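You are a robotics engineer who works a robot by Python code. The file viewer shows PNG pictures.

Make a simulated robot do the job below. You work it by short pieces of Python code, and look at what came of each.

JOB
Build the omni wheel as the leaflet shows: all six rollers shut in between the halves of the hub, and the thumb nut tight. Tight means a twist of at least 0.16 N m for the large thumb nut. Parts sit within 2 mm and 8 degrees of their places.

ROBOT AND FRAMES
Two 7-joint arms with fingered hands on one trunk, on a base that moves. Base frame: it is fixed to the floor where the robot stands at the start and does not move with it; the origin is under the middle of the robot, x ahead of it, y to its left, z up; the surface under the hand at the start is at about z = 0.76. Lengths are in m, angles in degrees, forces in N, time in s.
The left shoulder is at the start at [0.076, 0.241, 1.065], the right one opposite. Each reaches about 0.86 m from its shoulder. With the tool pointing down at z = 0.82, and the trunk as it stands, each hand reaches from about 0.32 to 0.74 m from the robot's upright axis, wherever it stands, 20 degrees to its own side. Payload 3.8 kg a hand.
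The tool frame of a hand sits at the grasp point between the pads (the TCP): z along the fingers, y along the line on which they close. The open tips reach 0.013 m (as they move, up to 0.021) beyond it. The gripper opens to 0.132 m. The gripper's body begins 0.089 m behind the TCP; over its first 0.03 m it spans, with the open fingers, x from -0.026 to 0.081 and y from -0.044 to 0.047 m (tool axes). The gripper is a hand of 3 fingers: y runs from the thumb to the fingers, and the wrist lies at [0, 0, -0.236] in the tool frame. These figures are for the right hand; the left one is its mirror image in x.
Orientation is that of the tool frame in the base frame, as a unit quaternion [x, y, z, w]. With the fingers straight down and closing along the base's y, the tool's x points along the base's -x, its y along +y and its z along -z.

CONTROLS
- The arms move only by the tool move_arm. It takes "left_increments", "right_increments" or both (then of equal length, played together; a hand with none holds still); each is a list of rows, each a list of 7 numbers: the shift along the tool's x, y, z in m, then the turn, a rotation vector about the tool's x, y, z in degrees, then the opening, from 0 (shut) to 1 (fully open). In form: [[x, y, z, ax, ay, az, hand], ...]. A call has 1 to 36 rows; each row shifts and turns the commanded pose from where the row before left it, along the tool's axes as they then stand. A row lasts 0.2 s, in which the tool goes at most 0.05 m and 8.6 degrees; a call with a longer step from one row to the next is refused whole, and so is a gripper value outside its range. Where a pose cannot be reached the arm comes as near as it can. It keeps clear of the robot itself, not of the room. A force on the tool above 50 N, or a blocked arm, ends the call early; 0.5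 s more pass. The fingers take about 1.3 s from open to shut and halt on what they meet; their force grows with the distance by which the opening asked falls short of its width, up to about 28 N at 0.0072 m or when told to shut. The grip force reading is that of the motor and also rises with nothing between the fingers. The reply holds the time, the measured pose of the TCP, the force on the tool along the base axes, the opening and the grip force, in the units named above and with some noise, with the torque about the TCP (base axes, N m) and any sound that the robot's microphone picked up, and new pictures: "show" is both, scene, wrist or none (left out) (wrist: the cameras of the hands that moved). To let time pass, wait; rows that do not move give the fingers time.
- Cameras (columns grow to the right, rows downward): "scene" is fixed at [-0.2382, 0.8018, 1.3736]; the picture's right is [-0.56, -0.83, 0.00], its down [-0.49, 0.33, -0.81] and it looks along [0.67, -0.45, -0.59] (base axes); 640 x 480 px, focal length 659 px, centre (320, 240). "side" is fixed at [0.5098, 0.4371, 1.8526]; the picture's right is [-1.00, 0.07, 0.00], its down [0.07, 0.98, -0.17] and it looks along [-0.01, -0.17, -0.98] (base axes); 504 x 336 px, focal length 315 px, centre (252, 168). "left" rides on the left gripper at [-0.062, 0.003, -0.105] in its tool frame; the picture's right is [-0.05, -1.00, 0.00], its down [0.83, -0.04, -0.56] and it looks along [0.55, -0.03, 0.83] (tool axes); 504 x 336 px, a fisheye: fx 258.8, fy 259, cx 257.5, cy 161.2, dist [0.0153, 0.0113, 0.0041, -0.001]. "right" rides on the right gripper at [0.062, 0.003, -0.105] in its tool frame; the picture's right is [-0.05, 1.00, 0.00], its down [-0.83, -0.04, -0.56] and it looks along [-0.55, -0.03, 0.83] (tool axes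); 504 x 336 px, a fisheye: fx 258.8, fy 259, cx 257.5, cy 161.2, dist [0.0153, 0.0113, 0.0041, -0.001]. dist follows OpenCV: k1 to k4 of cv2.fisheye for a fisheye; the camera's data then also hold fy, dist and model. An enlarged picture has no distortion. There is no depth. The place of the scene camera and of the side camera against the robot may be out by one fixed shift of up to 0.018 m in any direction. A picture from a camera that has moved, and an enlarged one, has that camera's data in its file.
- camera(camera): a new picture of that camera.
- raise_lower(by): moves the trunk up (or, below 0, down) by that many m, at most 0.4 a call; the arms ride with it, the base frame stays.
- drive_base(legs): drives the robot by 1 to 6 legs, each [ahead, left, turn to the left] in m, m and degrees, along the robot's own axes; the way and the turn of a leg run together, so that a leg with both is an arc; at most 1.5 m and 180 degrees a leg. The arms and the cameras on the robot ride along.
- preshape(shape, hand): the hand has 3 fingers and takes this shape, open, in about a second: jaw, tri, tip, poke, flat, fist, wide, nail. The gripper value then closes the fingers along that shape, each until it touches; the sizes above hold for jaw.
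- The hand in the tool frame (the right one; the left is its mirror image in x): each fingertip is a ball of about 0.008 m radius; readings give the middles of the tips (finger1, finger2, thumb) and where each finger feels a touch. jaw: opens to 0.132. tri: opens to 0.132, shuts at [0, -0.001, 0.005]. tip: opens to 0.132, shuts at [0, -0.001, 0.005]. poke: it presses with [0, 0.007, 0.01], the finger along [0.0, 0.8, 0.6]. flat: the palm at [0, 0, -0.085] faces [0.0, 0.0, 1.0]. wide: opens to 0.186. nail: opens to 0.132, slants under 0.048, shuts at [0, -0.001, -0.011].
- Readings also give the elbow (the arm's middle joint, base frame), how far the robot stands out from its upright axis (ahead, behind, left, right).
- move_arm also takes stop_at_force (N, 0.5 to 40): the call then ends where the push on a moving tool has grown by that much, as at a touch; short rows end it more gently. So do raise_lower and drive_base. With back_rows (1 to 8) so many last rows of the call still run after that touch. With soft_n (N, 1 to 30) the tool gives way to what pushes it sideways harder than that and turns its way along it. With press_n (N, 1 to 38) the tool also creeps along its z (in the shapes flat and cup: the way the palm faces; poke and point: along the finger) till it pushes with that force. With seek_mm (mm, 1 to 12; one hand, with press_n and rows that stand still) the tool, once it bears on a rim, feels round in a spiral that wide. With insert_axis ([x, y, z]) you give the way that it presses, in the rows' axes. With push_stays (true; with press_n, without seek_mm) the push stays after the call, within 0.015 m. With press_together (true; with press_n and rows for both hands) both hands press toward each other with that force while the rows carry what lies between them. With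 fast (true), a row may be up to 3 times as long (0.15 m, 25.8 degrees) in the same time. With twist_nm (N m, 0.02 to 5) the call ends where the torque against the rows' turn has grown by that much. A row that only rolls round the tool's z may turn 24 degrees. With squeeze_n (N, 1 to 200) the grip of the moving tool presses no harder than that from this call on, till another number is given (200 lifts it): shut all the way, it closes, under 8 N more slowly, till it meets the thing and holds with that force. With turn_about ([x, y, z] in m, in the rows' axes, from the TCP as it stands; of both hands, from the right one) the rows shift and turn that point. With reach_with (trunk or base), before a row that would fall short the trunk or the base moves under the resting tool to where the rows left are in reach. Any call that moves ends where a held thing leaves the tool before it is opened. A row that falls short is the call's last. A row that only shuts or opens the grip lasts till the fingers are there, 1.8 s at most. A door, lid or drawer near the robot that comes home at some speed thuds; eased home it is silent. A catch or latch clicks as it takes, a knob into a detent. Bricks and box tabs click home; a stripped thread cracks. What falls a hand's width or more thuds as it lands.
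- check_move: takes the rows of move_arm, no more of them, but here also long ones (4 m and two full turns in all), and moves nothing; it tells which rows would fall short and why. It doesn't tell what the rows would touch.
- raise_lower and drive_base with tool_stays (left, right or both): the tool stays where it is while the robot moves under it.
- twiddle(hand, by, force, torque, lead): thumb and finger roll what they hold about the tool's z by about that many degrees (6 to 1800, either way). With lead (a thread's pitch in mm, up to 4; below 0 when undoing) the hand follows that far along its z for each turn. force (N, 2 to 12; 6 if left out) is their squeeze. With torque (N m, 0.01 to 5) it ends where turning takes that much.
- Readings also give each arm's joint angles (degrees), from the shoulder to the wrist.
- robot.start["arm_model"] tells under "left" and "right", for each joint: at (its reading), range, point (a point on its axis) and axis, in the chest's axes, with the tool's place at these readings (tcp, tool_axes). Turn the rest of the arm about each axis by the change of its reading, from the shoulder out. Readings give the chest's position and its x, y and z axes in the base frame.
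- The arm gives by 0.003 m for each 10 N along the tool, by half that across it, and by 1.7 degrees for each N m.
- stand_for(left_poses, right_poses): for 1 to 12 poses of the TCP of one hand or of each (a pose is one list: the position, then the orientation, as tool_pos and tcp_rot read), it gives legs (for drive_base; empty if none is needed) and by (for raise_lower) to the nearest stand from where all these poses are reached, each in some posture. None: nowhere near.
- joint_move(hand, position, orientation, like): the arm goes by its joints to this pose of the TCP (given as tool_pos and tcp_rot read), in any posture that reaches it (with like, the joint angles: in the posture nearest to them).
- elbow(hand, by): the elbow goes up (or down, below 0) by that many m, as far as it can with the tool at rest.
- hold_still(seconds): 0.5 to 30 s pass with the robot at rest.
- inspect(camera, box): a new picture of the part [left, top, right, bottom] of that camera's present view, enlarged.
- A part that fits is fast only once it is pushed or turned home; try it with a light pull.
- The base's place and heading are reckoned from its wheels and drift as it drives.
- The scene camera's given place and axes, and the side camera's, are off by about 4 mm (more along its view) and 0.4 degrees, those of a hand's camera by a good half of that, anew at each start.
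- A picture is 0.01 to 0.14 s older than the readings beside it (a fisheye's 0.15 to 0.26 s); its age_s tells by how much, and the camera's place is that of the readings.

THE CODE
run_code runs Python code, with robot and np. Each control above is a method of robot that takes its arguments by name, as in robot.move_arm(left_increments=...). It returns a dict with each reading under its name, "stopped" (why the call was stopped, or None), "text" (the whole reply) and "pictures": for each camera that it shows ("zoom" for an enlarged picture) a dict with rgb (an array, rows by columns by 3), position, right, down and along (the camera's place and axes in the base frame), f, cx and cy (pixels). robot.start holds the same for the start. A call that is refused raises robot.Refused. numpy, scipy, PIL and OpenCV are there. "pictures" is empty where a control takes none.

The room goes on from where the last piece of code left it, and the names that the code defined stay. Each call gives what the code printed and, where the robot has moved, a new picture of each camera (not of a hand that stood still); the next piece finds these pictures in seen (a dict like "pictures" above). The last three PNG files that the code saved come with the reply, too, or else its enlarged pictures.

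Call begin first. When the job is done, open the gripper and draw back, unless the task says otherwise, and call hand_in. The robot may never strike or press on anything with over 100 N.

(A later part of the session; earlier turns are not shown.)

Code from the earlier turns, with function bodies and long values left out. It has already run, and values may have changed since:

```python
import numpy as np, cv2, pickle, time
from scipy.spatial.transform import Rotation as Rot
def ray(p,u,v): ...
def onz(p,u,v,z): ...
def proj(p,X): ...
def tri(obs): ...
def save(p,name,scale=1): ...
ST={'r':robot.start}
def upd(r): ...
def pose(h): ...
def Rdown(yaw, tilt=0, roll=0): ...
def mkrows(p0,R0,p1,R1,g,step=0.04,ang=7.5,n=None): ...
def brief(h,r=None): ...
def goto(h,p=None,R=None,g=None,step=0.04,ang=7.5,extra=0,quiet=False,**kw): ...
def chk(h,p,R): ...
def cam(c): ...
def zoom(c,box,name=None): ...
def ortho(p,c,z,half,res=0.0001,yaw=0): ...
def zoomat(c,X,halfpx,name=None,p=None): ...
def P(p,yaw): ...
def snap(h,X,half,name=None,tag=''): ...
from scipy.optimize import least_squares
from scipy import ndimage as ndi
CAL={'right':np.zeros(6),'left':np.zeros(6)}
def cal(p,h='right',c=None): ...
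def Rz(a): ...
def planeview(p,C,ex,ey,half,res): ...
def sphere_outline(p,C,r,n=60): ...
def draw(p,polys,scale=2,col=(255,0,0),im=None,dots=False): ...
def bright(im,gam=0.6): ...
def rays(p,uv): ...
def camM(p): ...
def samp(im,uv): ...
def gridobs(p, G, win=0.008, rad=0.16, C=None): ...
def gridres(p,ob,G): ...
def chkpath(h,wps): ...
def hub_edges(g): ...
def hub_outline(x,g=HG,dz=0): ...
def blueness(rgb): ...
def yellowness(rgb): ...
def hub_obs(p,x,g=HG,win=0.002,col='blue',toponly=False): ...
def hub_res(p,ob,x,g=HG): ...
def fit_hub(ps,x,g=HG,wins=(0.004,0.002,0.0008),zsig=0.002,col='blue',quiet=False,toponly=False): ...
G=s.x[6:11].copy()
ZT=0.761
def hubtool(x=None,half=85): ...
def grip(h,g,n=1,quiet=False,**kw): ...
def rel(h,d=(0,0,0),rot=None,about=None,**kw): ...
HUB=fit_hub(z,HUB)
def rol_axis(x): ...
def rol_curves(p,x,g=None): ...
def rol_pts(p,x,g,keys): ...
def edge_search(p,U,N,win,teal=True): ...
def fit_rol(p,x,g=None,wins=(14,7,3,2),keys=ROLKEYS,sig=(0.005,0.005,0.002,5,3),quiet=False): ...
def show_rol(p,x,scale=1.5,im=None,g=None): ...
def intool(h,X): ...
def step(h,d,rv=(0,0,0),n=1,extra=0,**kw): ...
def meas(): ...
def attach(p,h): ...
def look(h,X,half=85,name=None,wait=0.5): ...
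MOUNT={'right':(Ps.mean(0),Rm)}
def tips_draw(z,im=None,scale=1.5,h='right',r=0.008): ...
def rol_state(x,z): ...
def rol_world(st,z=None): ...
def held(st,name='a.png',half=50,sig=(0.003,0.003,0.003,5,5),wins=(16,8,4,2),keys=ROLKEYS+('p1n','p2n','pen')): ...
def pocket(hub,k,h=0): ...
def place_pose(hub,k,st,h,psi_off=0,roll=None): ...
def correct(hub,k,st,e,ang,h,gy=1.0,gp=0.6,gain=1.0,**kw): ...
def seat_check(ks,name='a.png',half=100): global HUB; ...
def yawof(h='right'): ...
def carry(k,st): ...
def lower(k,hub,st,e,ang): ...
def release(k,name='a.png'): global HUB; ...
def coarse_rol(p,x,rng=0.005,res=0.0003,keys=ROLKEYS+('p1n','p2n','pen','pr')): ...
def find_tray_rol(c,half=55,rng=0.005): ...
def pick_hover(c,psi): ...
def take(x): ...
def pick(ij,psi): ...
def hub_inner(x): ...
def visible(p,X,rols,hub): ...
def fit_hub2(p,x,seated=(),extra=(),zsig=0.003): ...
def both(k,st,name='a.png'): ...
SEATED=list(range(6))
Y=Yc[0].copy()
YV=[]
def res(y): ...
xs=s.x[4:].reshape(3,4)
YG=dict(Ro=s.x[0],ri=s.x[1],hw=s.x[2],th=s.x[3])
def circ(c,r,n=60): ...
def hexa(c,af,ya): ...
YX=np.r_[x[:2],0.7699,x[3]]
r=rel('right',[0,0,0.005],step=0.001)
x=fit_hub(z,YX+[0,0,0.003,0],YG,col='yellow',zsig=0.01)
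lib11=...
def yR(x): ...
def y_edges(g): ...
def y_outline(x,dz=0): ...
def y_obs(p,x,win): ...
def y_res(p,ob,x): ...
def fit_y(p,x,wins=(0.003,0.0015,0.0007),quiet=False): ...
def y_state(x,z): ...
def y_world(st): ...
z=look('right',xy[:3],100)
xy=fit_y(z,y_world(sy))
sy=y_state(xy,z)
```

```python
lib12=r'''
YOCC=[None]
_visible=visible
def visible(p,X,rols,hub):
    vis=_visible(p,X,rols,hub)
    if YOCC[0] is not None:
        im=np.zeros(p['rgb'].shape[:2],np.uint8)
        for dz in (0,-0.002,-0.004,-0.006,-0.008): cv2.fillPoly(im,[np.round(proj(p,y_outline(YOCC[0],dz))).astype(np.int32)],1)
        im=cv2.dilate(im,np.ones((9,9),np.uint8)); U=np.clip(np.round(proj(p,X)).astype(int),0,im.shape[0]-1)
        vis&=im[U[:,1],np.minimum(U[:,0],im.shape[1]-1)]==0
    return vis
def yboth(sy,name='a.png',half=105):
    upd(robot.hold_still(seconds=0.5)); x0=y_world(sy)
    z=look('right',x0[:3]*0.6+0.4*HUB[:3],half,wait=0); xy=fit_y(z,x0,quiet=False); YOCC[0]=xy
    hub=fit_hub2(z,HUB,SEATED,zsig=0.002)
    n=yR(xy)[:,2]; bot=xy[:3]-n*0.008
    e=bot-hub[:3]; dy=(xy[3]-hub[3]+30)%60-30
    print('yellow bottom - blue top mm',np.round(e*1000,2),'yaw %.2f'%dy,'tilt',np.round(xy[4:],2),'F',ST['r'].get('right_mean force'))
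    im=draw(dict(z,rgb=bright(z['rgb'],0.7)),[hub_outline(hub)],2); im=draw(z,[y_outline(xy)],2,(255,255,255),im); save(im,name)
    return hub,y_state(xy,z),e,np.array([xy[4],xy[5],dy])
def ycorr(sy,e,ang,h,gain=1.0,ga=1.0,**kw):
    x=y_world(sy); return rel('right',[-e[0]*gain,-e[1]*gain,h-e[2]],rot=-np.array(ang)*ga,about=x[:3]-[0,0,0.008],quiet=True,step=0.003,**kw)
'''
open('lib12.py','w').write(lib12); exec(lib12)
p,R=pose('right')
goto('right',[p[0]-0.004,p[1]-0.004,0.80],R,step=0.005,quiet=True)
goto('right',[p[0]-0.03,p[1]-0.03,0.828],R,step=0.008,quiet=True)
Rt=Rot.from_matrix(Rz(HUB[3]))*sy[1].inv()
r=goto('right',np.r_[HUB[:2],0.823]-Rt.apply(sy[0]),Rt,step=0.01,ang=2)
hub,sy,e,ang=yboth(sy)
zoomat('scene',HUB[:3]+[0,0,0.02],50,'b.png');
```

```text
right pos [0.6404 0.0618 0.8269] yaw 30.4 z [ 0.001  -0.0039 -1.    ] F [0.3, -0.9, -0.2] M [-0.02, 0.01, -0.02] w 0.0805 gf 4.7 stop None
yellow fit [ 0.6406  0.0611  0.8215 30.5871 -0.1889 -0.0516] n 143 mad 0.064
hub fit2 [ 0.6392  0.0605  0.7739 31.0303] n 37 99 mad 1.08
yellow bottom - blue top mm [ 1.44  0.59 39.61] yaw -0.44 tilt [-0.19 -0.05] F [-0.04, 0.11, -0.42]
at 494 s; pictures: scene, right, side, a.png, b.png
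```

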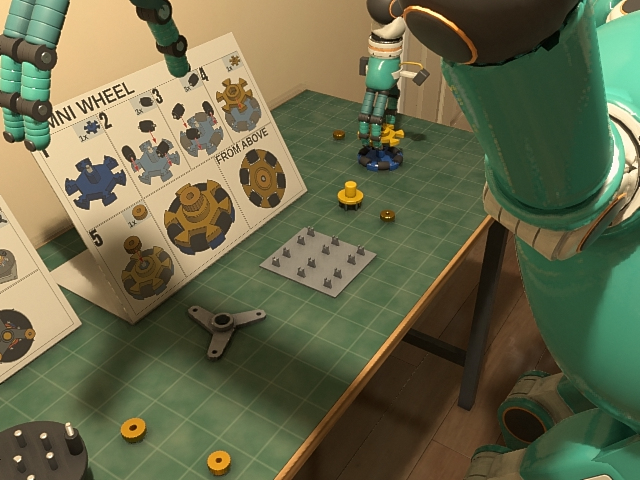

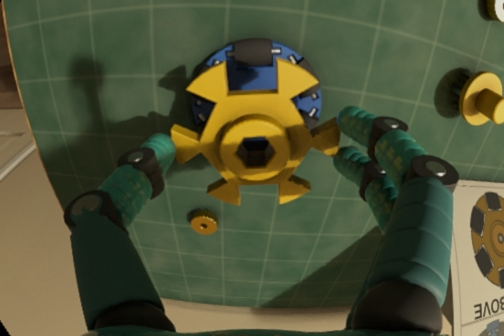

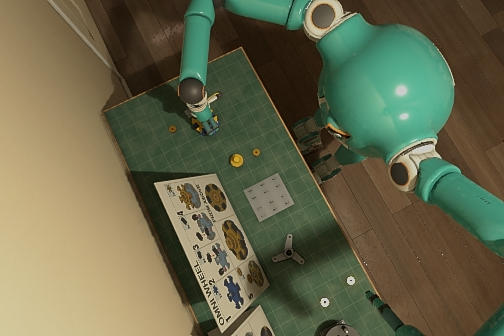

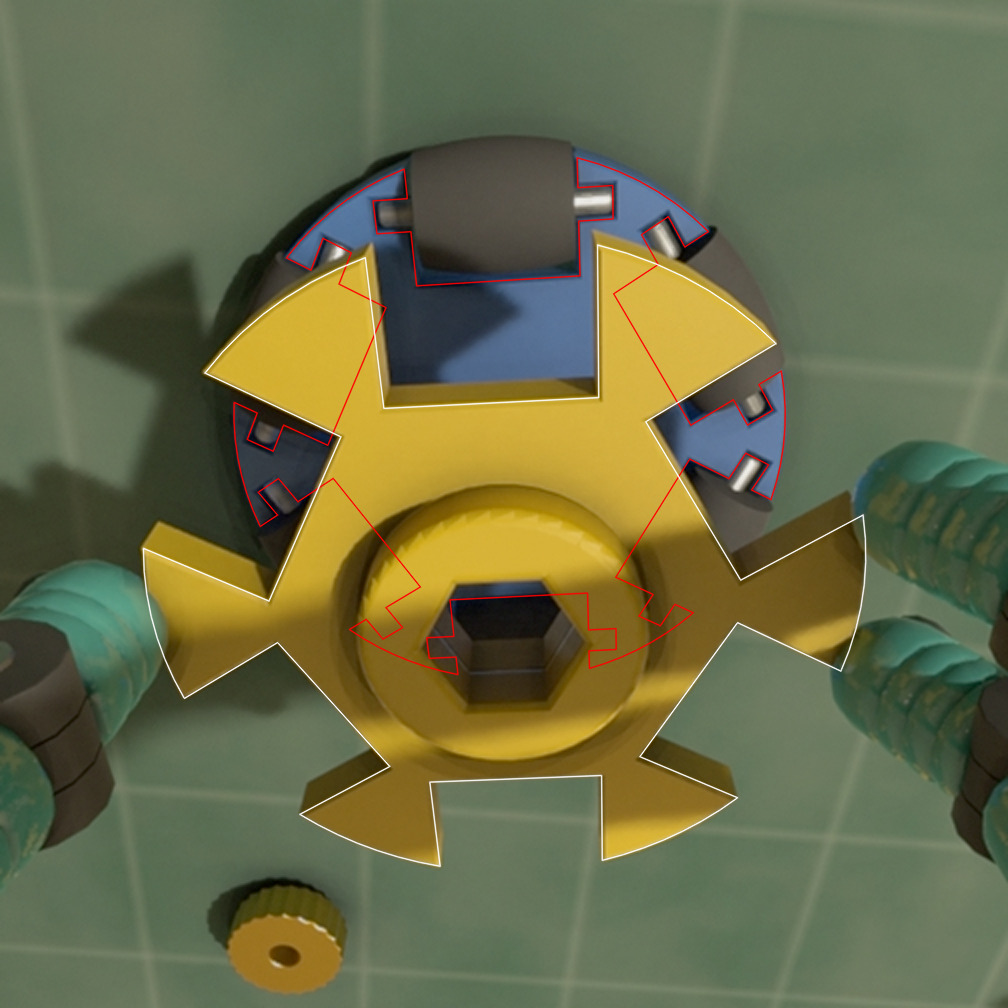

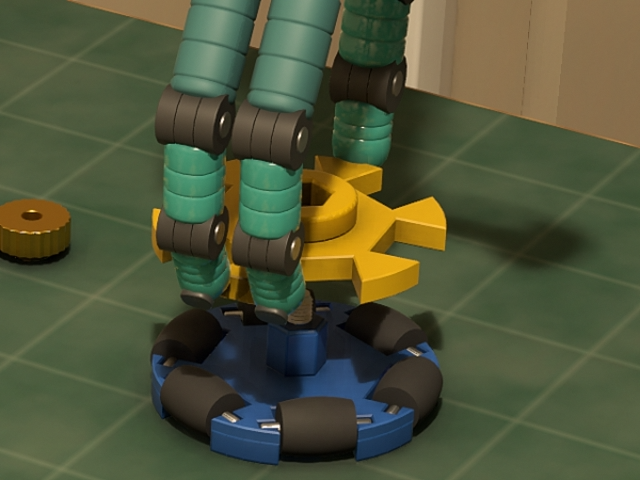

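```python
HUB[:2]=(HUB[:2]+hub[:2])/2
r=ycorr(sy,e,ang*[0,0,1],0.026,stop_at_force=3); hub,sy,e,ang=yboth(sy)
assert np.abs(e[:2]).max()<0.002
r=ycorr(sy,e,ang*[0,0,0.7],0.018,gain=0.8,stop_at_force=3); hub,sy,e,ang=yboth(sy)
for it in range(4):
    if np.hypot(*e[:2])<0.00045: break
    assert np.abs(e[:2]).max()<0.002
    r=ycorr(sy,e,ang*0,0.0175,gain=0.75); hub,sy,e,ang=yboth(sy)
zoomat('scene',HUB[:3]+[0,0,0.02],50,'b.png');
```

```text
yellow fit [ 0.6396  0.0615  0.8072 31.1111 -0.0856 -0.017 ] n 149 mad 0.070
hub fit2 [ 0.6397  0.0609  0.7732 31.2424] n 31 66 mad 0.56
yellow bottom - blue top mm [-0.09  0.53 25.99] yaw -0.13 tilt [-0.09 -0.02] F [0.17, -0.04, -0.02]
yellow fit [ 0.6379  0.06    0.8002 31.1682 -0.0189 -0.0386] n 145 mad 0.070
hub fit2 [ 0.639   0.0608  0.7744 31.2186] n 27 33 mad 1.07
yellow bottom - blue top mm [-1.14 -0.82 17.83] yaw -0.05 tilt [-0.02 -0.04] F [-0.01, -0.36, -0.42]
yellow fit [ 0.6397  0.0616  0.7997 31.2342 -0.057  -0.0206] n 145 mad 0.069
hub fit2 [ 0.64    0.061   0.7739 31.152 ] n 27 40 mad 0.82
yellow bottom - blue top mm [-0.27  0.54 17.77] yaw 0.08 tilt [-0.06 -0.02] F [0.16, -0.15, -0.79]
yellow fit [ 0.6389  0.0616  0.7982 31.1485 -0.0301  0.0227] n 144 mad 0.073
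hub fit2 [ 0.6388  0.0613  0.7731 31.132 ] n 27 39 mad 0.58
yellow bottom - blue top mm [ 0.19  0.23 17.08] yaw 0.02 tilt [-0.03  0.02] F [-0.21, 0.33, -0.09]
at 499 s; pictures: scene, right, side, a.png, b.png
```

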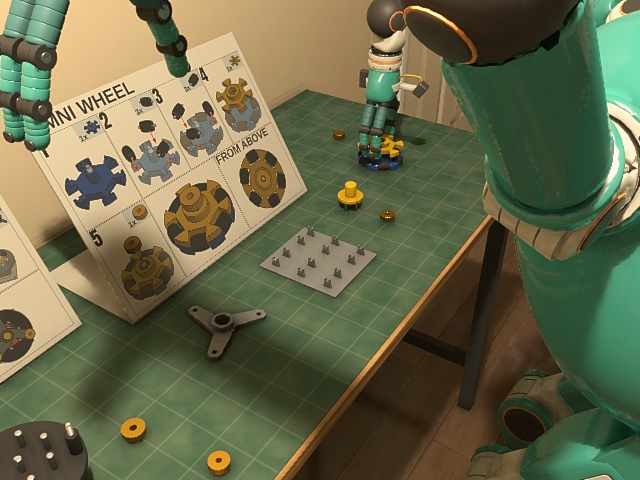

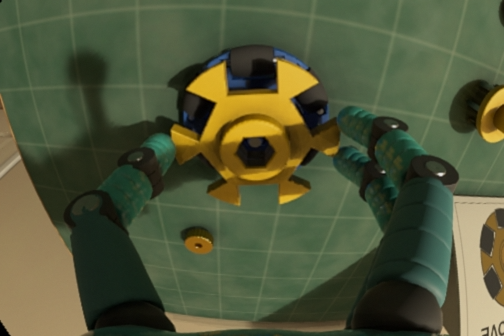

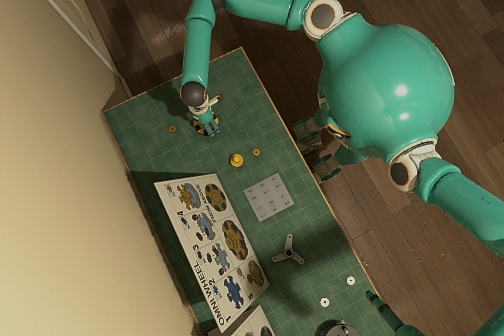

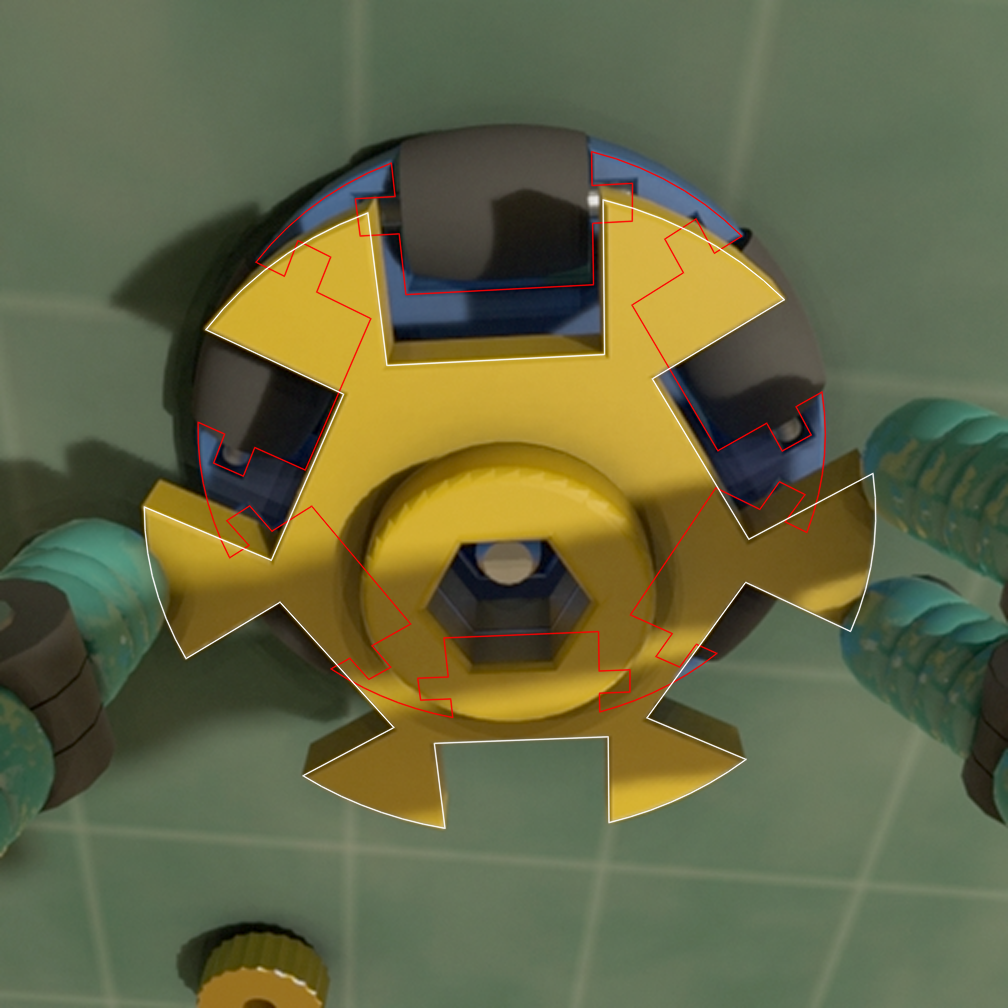

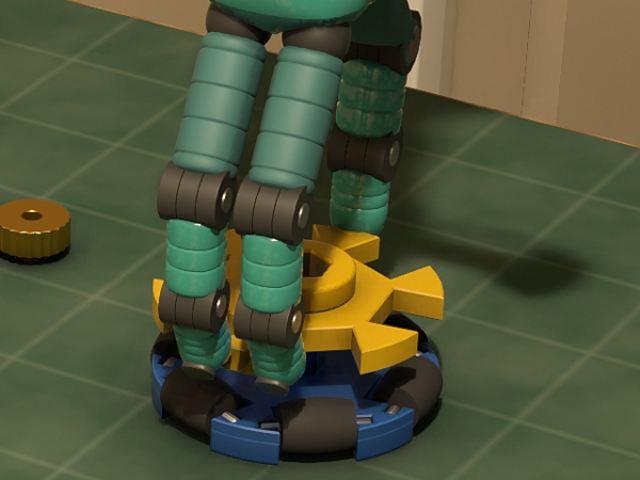

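```python
HUB[:2]=(HUB[:2]+hub[:2])/2
r=rel('right',[0,0,-0.007],step=0.001,stop_at_force=2.5)
hub,sy,e,ang=yboth(sy); print(sy[0]*1000,ST['r'].get('right_touch'))
zoomat('scene',HUB[:3]+[0,0,0.02],50,'b.png');
```

```text
right pos [0.6398 0.0635 0.7971] yaw 31.0 z [ 0.0011 -0.0039 -1.    ] F [-0.2, 0.1, 0.5] M [0.03, -0.01, 0.02] w 0.0804 gf 4.4 stop None
yellow fit [ 0.6401  0.0629  0.7919 31.2671 -0.2536  0.5575] n 139 mad 0.064
hub fit2 [ 0.6401  0.0624  0.7727 30.2423] n 20 22 mad 0.45
yellow bottom - blue top mm [-0.11  0.42 11.15] yaw 1.02 tilt [-0.25  0.56] F [-0.24, 0.15, -0.19]
[ 0.0741 -0.6788  5.1058] [[0.0094, 0.0411, 0.0069], [-0.01, 0.0404, 0.0075], [0.0001, -0.0454, 0.0072]]
at 501 s; pictures: scene, right, side, a.png, b.png
```

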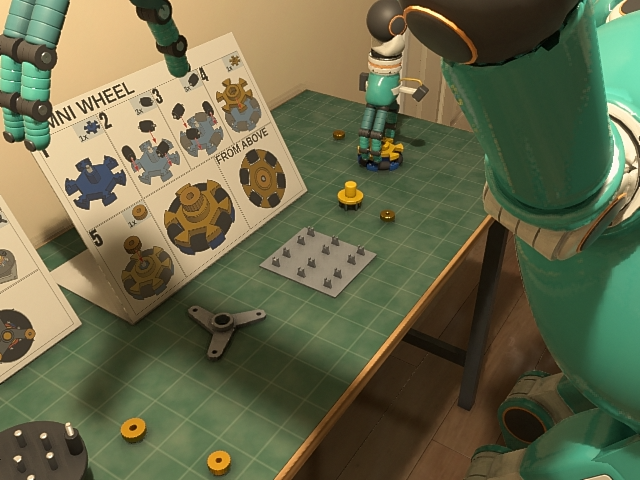

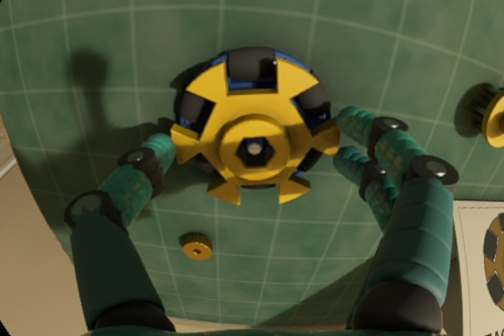

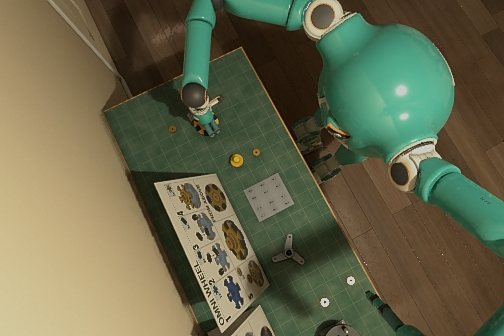

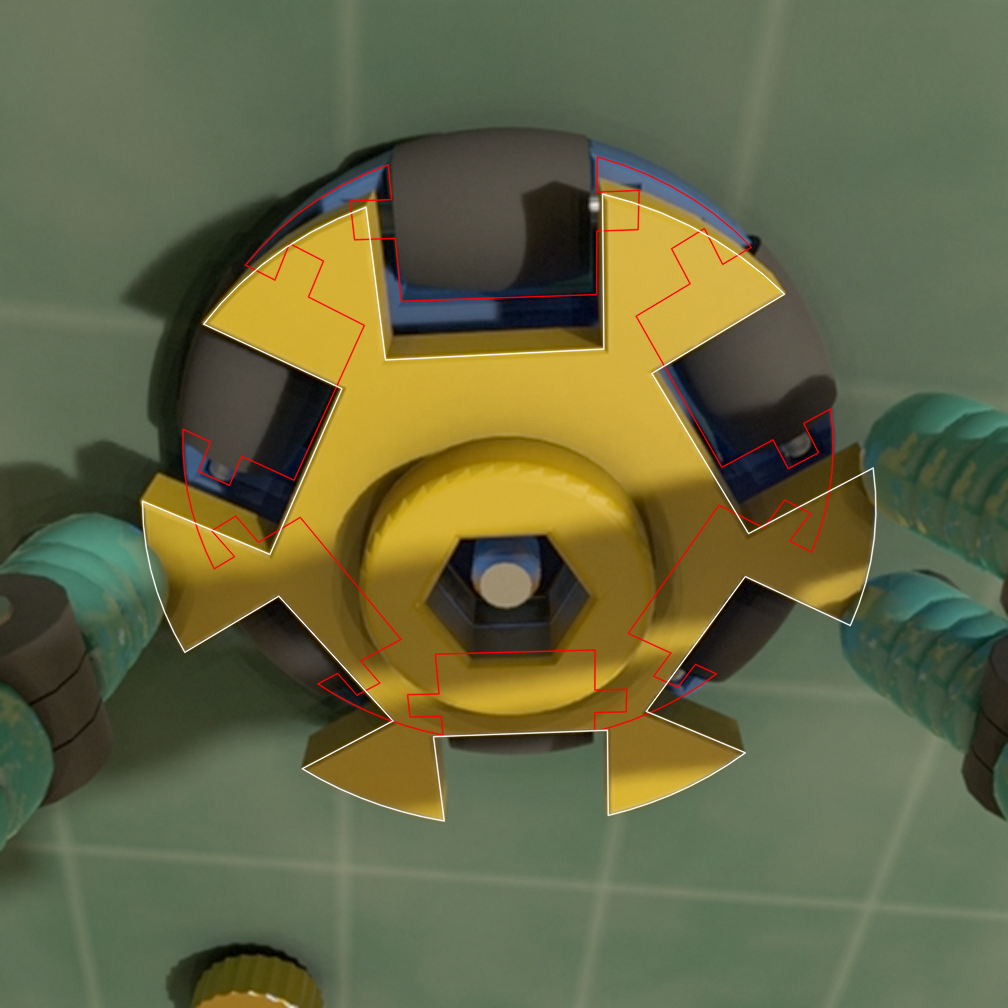

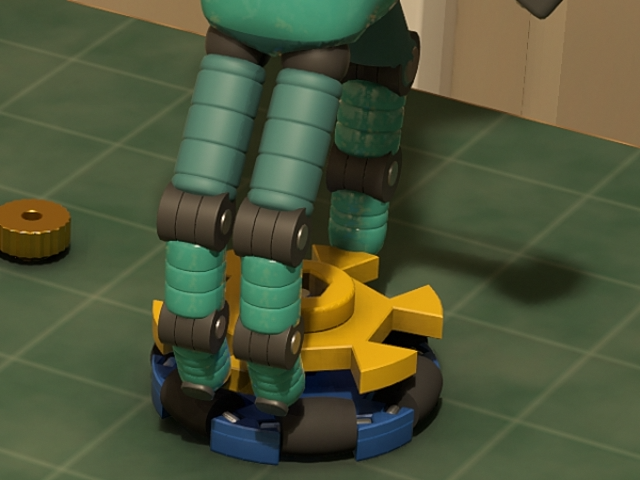

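```python
r=rel('right',[0,0,-0.0125],step=0.001,stop_at_force=3)
upd(robot.hold_still(seconds=0.5)); x0=y_world(sy)
z=look('right',x0[:3],100,wait=0); xy=fit_y(z,x0); sy=y_state(xy,z); print(sy[0]*1000,ST['r'].get('right_touch'),ST['r']['right_mean force'])
save(bright(z['rgb'],0.7),'a.png',2)
zoomat('scene',HUB[:3]+[0,0,0.01],50,'b.png');
```

```text
right pos [0.64   0.0627 0.7858] yaw 30.9 z [ 0.0011 -0.0039 -1.    ] F [-0.2, -0.3, 2.2] M [-0.02, -0.05, -0.01] w 0.0804 gf 4.5 stop None
yellow fit [ 0.6404  0.0622  0.7808 31.0675  0.0248 -0.2354] n 127 mad 0.086
[-0.1156 -0.6285  4.8882] [[0.0101, 0.0405, 0.007], [-0.0102, 0.0411, 0.007], [0.0005, -0.045, 0.0071]] [0.21, 0.21, 2.45]
at 505 s; pictures: scene, right, side, a.png, b.png
```

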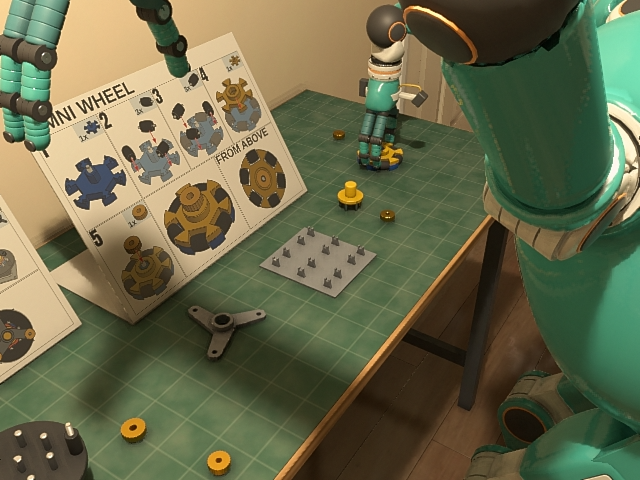

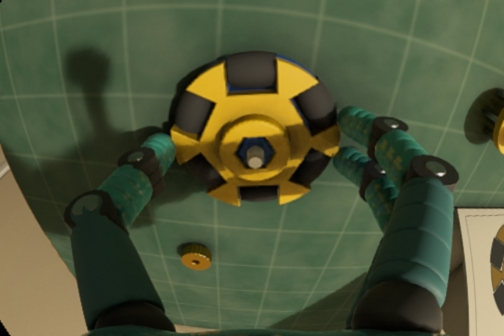

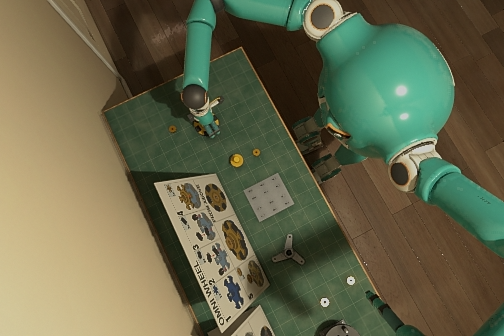

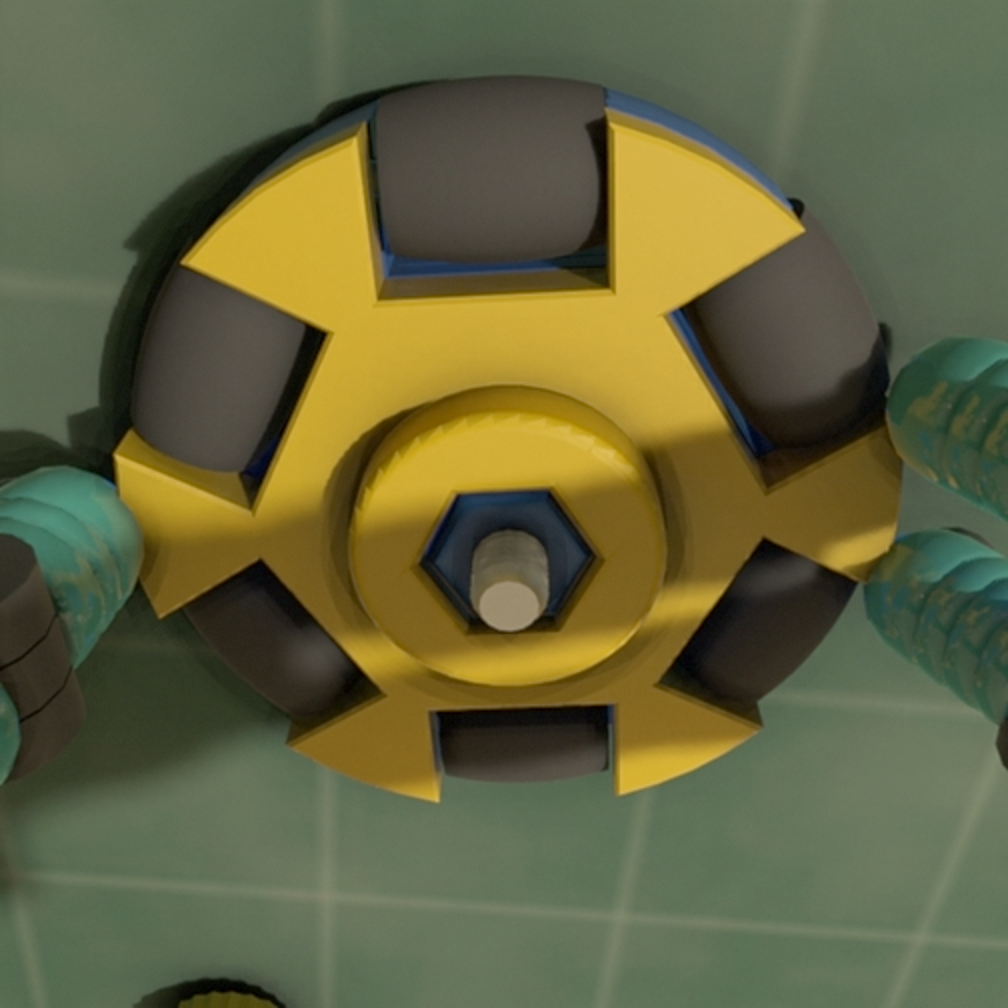

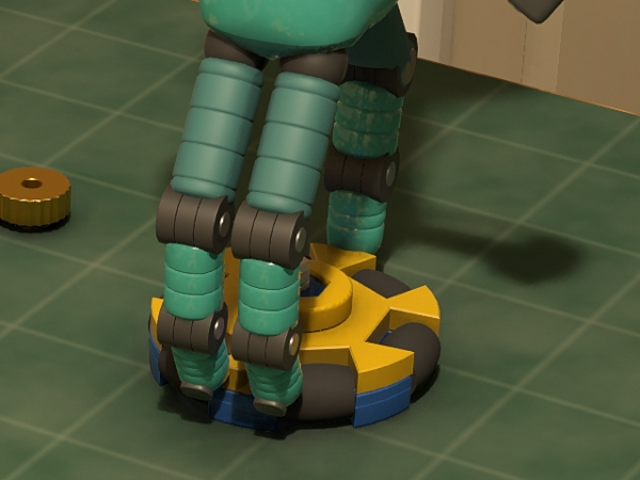

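```python
grip('right',0.72,2,quiet=True)
rel('right',[0,0,0.045],step=0.01,quiet=True)
z=look('right',xy[:3],85); WH=fit_y(z,xy); save(draw(dict(z,rgb=bright(z['rgb'],0.7)),[y_outline(WH)],1.5),'a.png')
zoomat('scene',HUB[:3]+[0,0,0.0],36,'b.png')
goto('right',[0.62,-0.08,0.92],Rdown(22),quiet=True)
zoomat('scene',HUB[:3]+[0,0,0.0],36,'c.png');
```

```text
yellow fit [ 0.6408  0.0621  0.7819 31.1152 -0.1566 -0.2016] n 148 mad 0.071
at 510 s; pictures: scene, right, side, a.png, b.png, c.png
```

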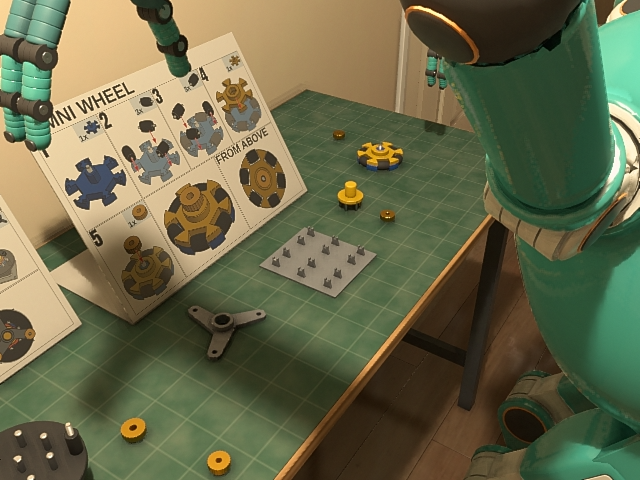

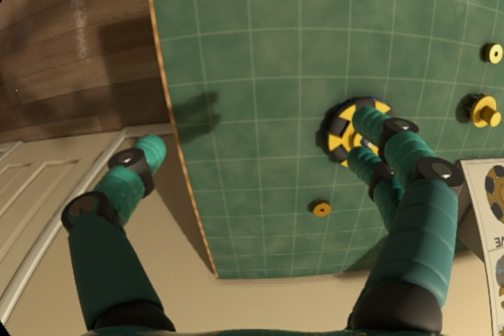

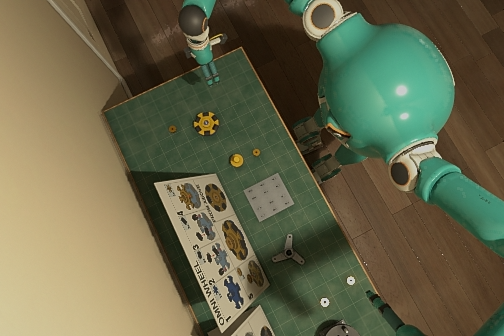

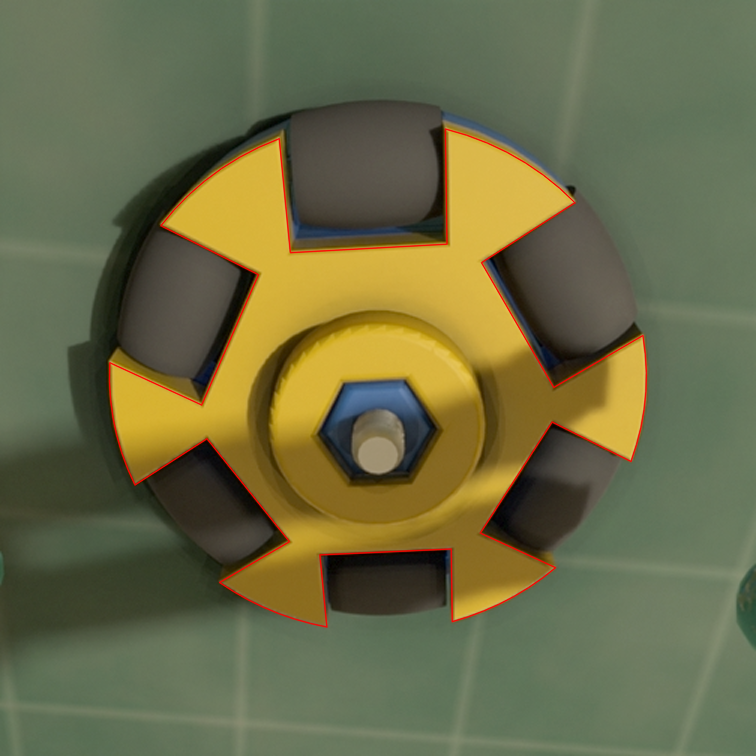

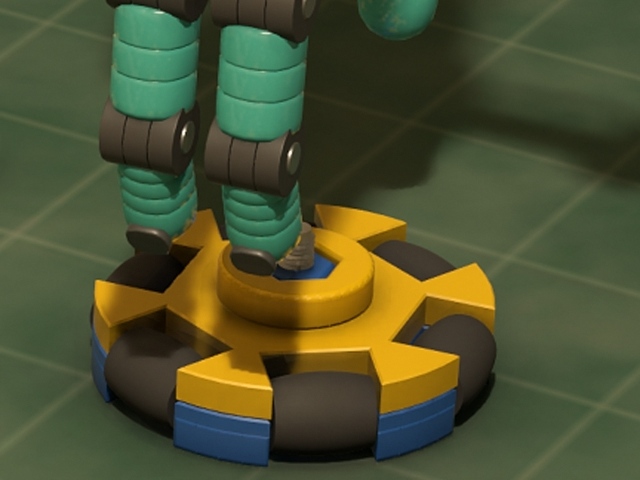

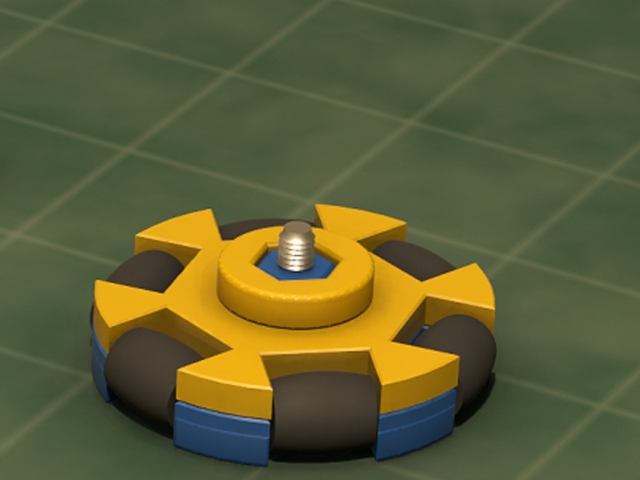

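```python
sc=cam('scene')
pts=[([0.3525,0.3724,0.7653],(334.5,296.3)),([0.4782,0.4252,0.7649],(259.5,264)),([0.7643,0.0709,0.774],(339,132.3)),([0.6408,0.0621,0.797],(380.2,147.5))]
s=least_squares(lambda d:np.r_[np.concatenate([proj(dict(sc,position=sc['position']+d),X)[0]-uv for X,uv in pts]),d/0.02],np.zeros(3)); print(s.x,s.fun)
SOFF=s.x; NC=onz(dict(sc,position=sc['position']+SOFF),133.6,427,0.772); print(NC)
t=chk('left',[NC[0],NC[1],0.95],Rdown(112)); print(t)
LV=[]
def lsnap():
    upd(robot.hold_still(seconds=0.5)); f=cam('left'); p,R=pose('left'); LV.append(dict(full=f,p=p,q=R.as_quat())); return f
r=goto('left',[NC[0]-0.01,NC[1]-0.02,0.95],Rdown(112),step=0.03); print(r['left_joint angles'],r['left_elbow']); f=lsnap()
```

```text
[-0.0086  0.0005  0.0265] [-0.4097 -0.0767  0.7073  1.1499  0.1513  0.9092 -0.459  -2.2645 -0.4324  0.0258  1.3237]
[0.2862 0.7049 0.772 ]
every row is in reach
left fingertips at the last pose, as now bent (base frame): [[0.213, 0.689, 0.946], [0.222, 0.667, 0.946], [0.356, 0.734, 0.947]]
left pos [0.2746 0.686  0.9509] yaw 112.2 z [ 0. -0. -1.] F [-0.1, 1.2, 0.6] M [-0.01, 0.02, 0.02] w 0.1318 gf 0.1 stop None
[39.1, 131.8, -27.6, 103.3, -52.6, 71.5, 3.6] [0.0091, 0.5728, 1.2658]
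at 513 s; pictures: scene, left, side
```

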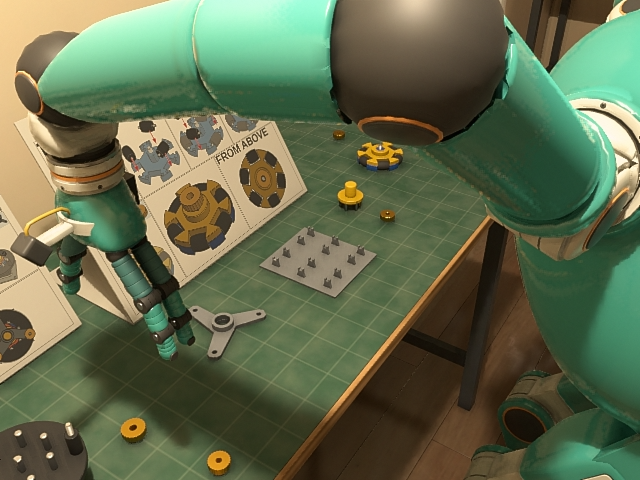

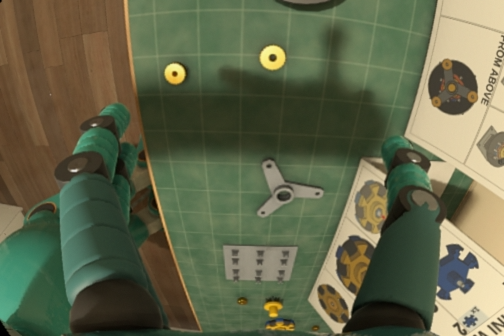

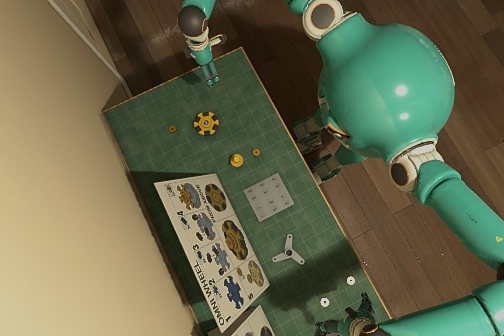

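```python
LV=[]
def lsnap(X):
    upd(robot.hold_still(seconds=0.5)); f=cam('left'); z=zoomat('left',X,110,p=f); p,R=pose('left'); LV.append(dict(full=f,z=z,p=p,q=R.as_quat())); return f
C0=np.array([0.295,0.63])
for d,zz,R_ in (([0,0],0.93,Rdown(112)),([0,0],0.85,Rdown(70)),([0.0,0],0.84,Rdown(30)),([0,0],0.84,Rdown(112,-20)),([0.0,0.01],0.84,Rdown(112,15)),([0,0],0.85,Rdown(112,0,15)),([0.0,0],0.85,Rdown(150,0,-15)),([0,0],0.84,Rdown(200)),([0,0],0.88,Rdown(250)),([0.01,0],0.83,Rdown(200,-20)),([0,0.02],0.82,Rdown(160)),([0,0.0],0.81,Rdown(112))):
    p_=np.r_[C0+d,zz]; t=chk('left',p_,R_)
    if 'every row' not in t: print(t); continue
    goto('left',p_,R_,step=0.025,quiet=True); lsnap(np.r_[C0,0.76]); print(ST['r']['left_joint angles'],ST['r']['left_elbow'])
Ps=[];Rs=[]
for v in LV:
    R=Rot.from_quat(v['q']); Ps.append(R.inv().apply(v['z']['position']-v['p'])); Rs.append(R.inv()*Rot.from_matrix(camM(v['z'])))
print(np.mean(Ps,0)*1000,np.std(Ps,0)*1000); RmL=Rot.concatenate(Rs).mean(); print(RmL.as_matrix().T)
ims=[v['full']['rgb'] for v in LV]
while len(ims)<12: ims.append(ims[0]*0)
save(np.vstack([np.hstack(ims[i:i+3]) for i in (0,3,6,9)]),'a.png')
```

```text
[34.2, 131.5, -19.9, 112.8, -55.3, 67.0, 15.3] [0.0181, 0.5739, 1.2643]
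[29.6, 117.8, -17.9, 115.4, -71.3, 66.0, -17.2] [0.0174, 0.6135, 1.1997]
[31.1, 115.2, -19.1, 115.6, -74.2, 67.0, -56.2] [0.021, 0.6182, 1.1853]
[42.2, 93.4, -16.1, 124.4, -103.6, 101.2, 44.5] [0.0416, 0.6436, 1.0749]
[9.0, 90.5, 18.4, 103.5, -76.1, 86.5, 15.3] [-0.0198, 0.6368, 1.0635]
[-3.8, 84.6, 34.9, 124.7, -98.1, 83.5, 30.5] [-0.0562, 0.6211, 1.05]
[-8.2, 123.8, 11.7, 98.1, -49.8, 71.1, 44.8] [0.0636, 0.6101, 1.2085]
[13.6, 130.0, -12.3, 114.8, -61.4, 52.6, 107.2] [0.0541, 0.5878, 1.2487]
[17.9, 138.6, -17.9, 114.1, -49.5, 51.3, 148.8] [0.0594, 0.5591, 1.2876]
[-27.3, 137.4, 22.1, 92.0, -48.0, 71.6, 97.8] [0.1408, 0.5909, 1.2199]
[-6.5, 110.1, 17.3, 109.4, -78.2, 68.6, 71.6] [0.0158, 0.6331, 1.1613]
[-6.4, 111.8, 15.2, 113.0, -78.5, 65.1, 27.1] [0.0224, 0.6246, 1.1655]
[ -61.8       3.575  -104.5328] [0.9833 1.038  0.7405]
[[-0.0524 -0.9986  0.0001]
 [ 0.8307 -0.0437 -0.555 ]
 [ 0.5543 -0.029   0.8318]]
at 539 s; pictures: scene, left, side, a.png
```

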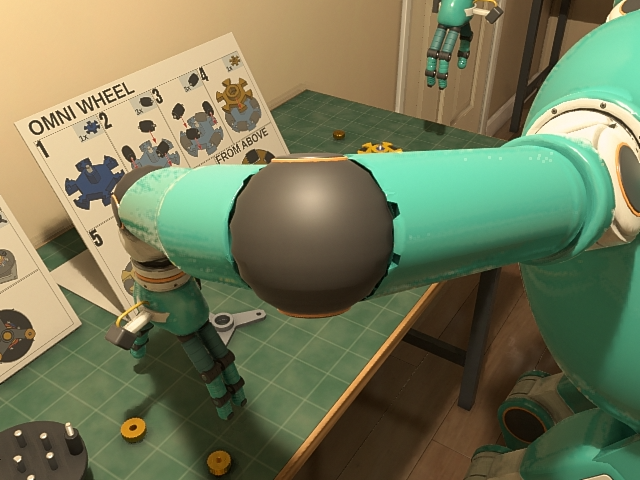

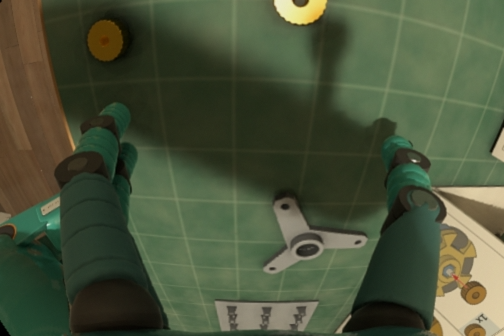

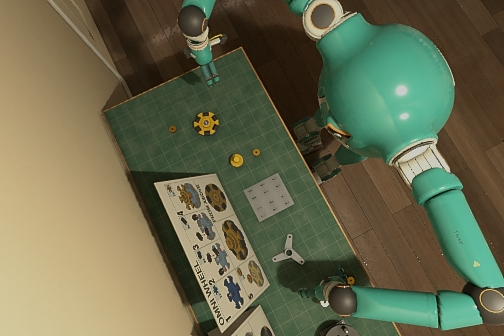

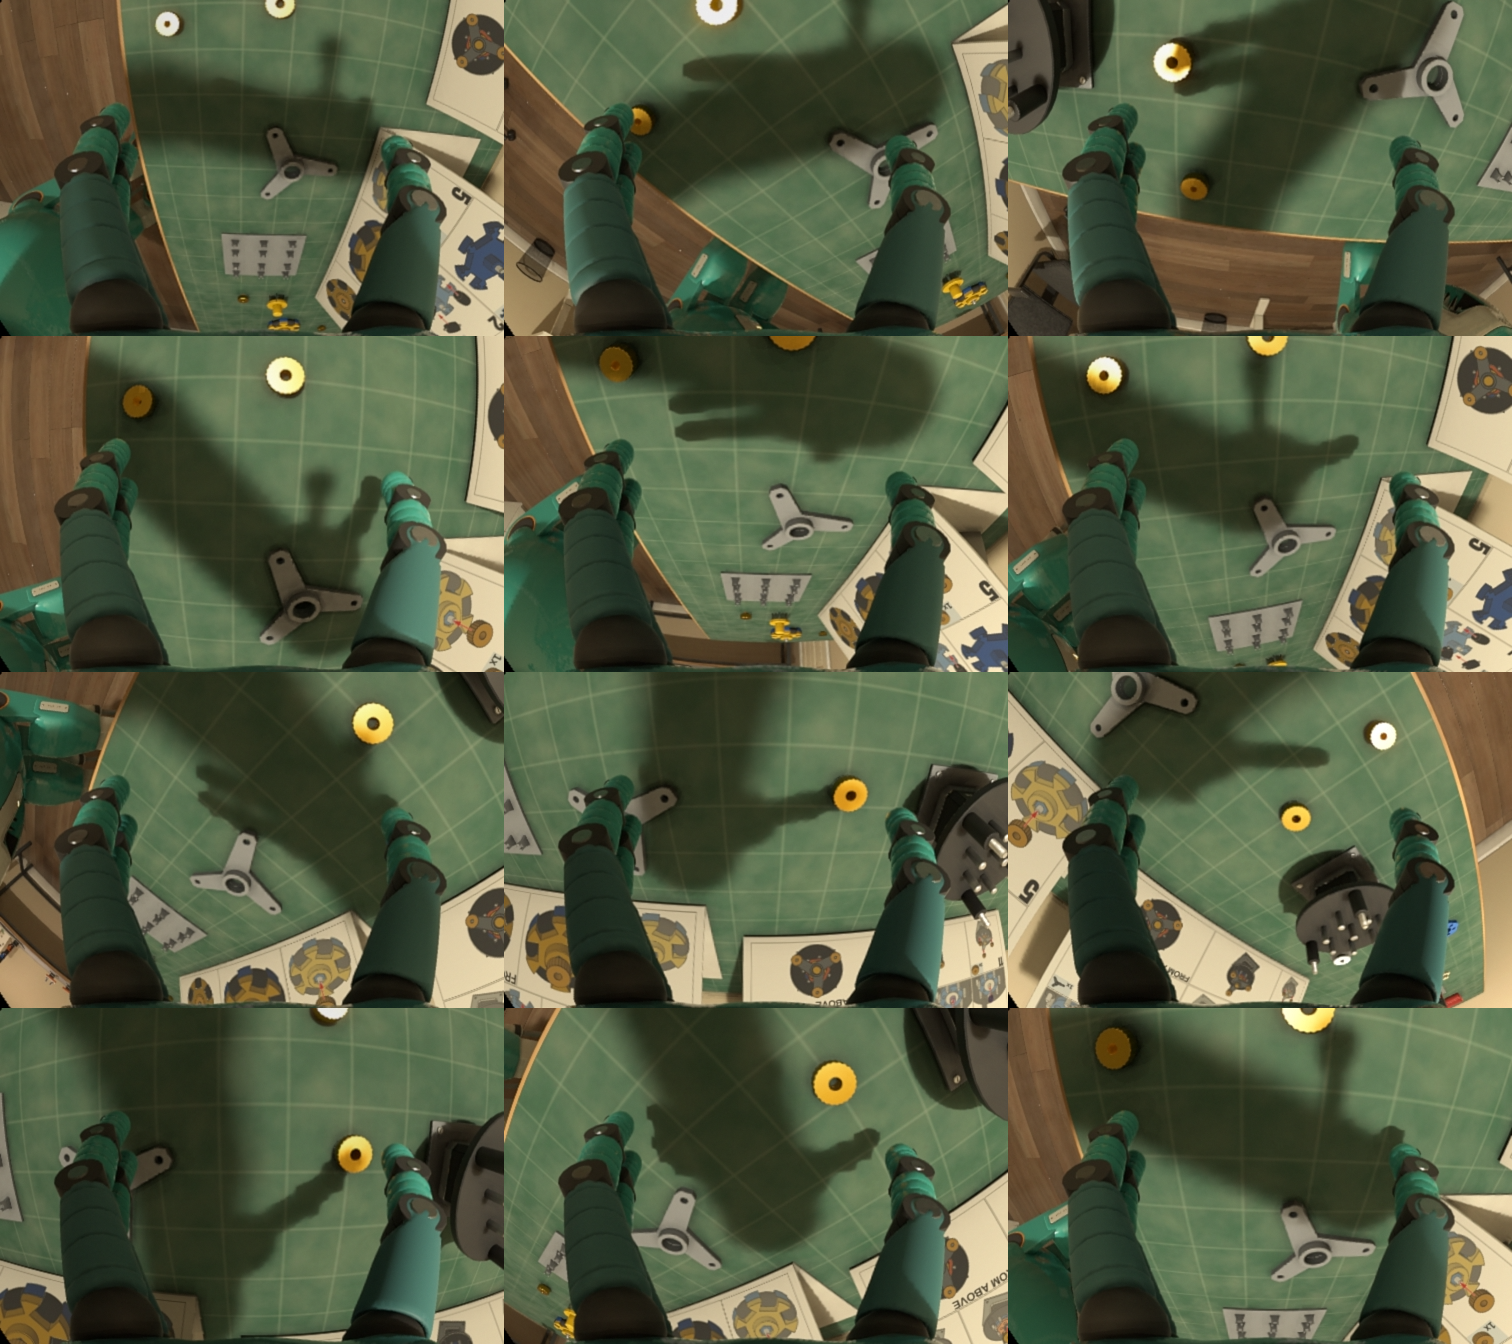

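```python
MOUNT['left']=(np.array([-0.0621,0.0035,-0.1046]),RmL)
def lpic(v,key,c=None):
    R=Rot.from_quat(v['q']); q=dict(v[key]); pos=v['p']+R.apply(MOUNT['left'][0]); q['position']=(pos+v[key]['position'])/2
    M=Rot.concatenate([R*RmL,Rot.from_matrix(camM(v[key]))]).mean().as_matrix(); q['right'],q['down'],q['along']=M.T
    return cal(q,'left',c)
GL=G.copy()
for win in (0.009,0.005):
    OL=[(v,k,gridobs(lpic(v,k),GL,win)) for v in LV for k in ('full','z')]
    def res(y):
        G_=np.r_[y[6:9],0.05,y[9]]; d=y[10:].reshape(-1,3); out=[]
        for j,(v,k,ob) in enumerate(OL):
            if not len(ob): continue
            p=lpic(v,k,y[:6]); p['position']=p['position']+d[j//2]; out.append(gridres(p,ob,G_)/0.0006)
        return np.r_[np.concatenate(out),d.ravel()/0.0005,y[:3]/0.003,y[3:6]/0.005,(y[9]-ZT)/0.0007]
    y0=np.r_[CAL['left'],GL[:3],GL[4],np.zeros(3*len(LV))]; sc_=np.full(len(y0),1e-3); sc_[8]=0.1
    s=least_squares(res,y0,loss='soft_l1',x_scale=sc_,max_nfev=25); CAL['left']=s.x[:6].copy(); GL=np.r_[s.x[6:9],0.05,s.x[9]]
    print(s.x[:6]*1000,GL,np.median(abs(s.fun)),[len(o[2]) for o in OL])
F=[lpic(v,'full') for v in LV]
print('nut',tri([(F[2],1172-1008,62),(F[3],285,376-336),(F[6],373,723-672),(F[7],850-504,796-672),(F[8],1296-1008,819-672),(F[9],355,1154-1008),(F[10],835-504,1083-1008)]))
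scc=dict(sc,position=sc['position']+SOFF)
print('post',tri([(F[7],985-504,918-672),(F[8],1315-1008,967-672),(scc,68,425)]))
save(bright(np.hstack([F[7]['rgb'][:,252:],F[8]['rgb'][:,200:452],F[2]['rgb'][:,:252]])),'a.png',2)
```

```text
[-0.6632  0.2428 -1.0158 -1.0885  1.515   0.1817] [ 0.549  -0.1644 22.6637  0.05    0.7606] 0.8647176510520143 [53, 74, 82, 29, 62, 38, 87, 42, 83, 54, 85, 44, 84, 39, 95, 48, 82, 57, 73, 34, 81, 24, 74, 33]
[-0.6468  0.344  -1.0574 -0.5768  1.3235  0.2221] [ 0.5489 -0.1643 22.6578  0.05    0.7606] 0.8655865636284881 [55, 77, 83, 35, 69, 42, 90, 47, 84, 56, 88, 48, 86, 43, 98, 52, 86, 60, 75, 42, 90, 30, 82, 35]
nut (array([0.2857, 0.6995, 0.7725]), [0.0002536680800084985, 0.0014247693040500638, 0.00032572865792899396, 0.00025865875090129036, 0.0008944353509479218, 0.00040182198602000535, 0.0012062405207982365])
post (array([0.2802, 0.7779, 0.8708]), [0.008724155295087863, 0.02116329985492518, 0.02947447318754977])
at 539 s; pictures: a.png
```

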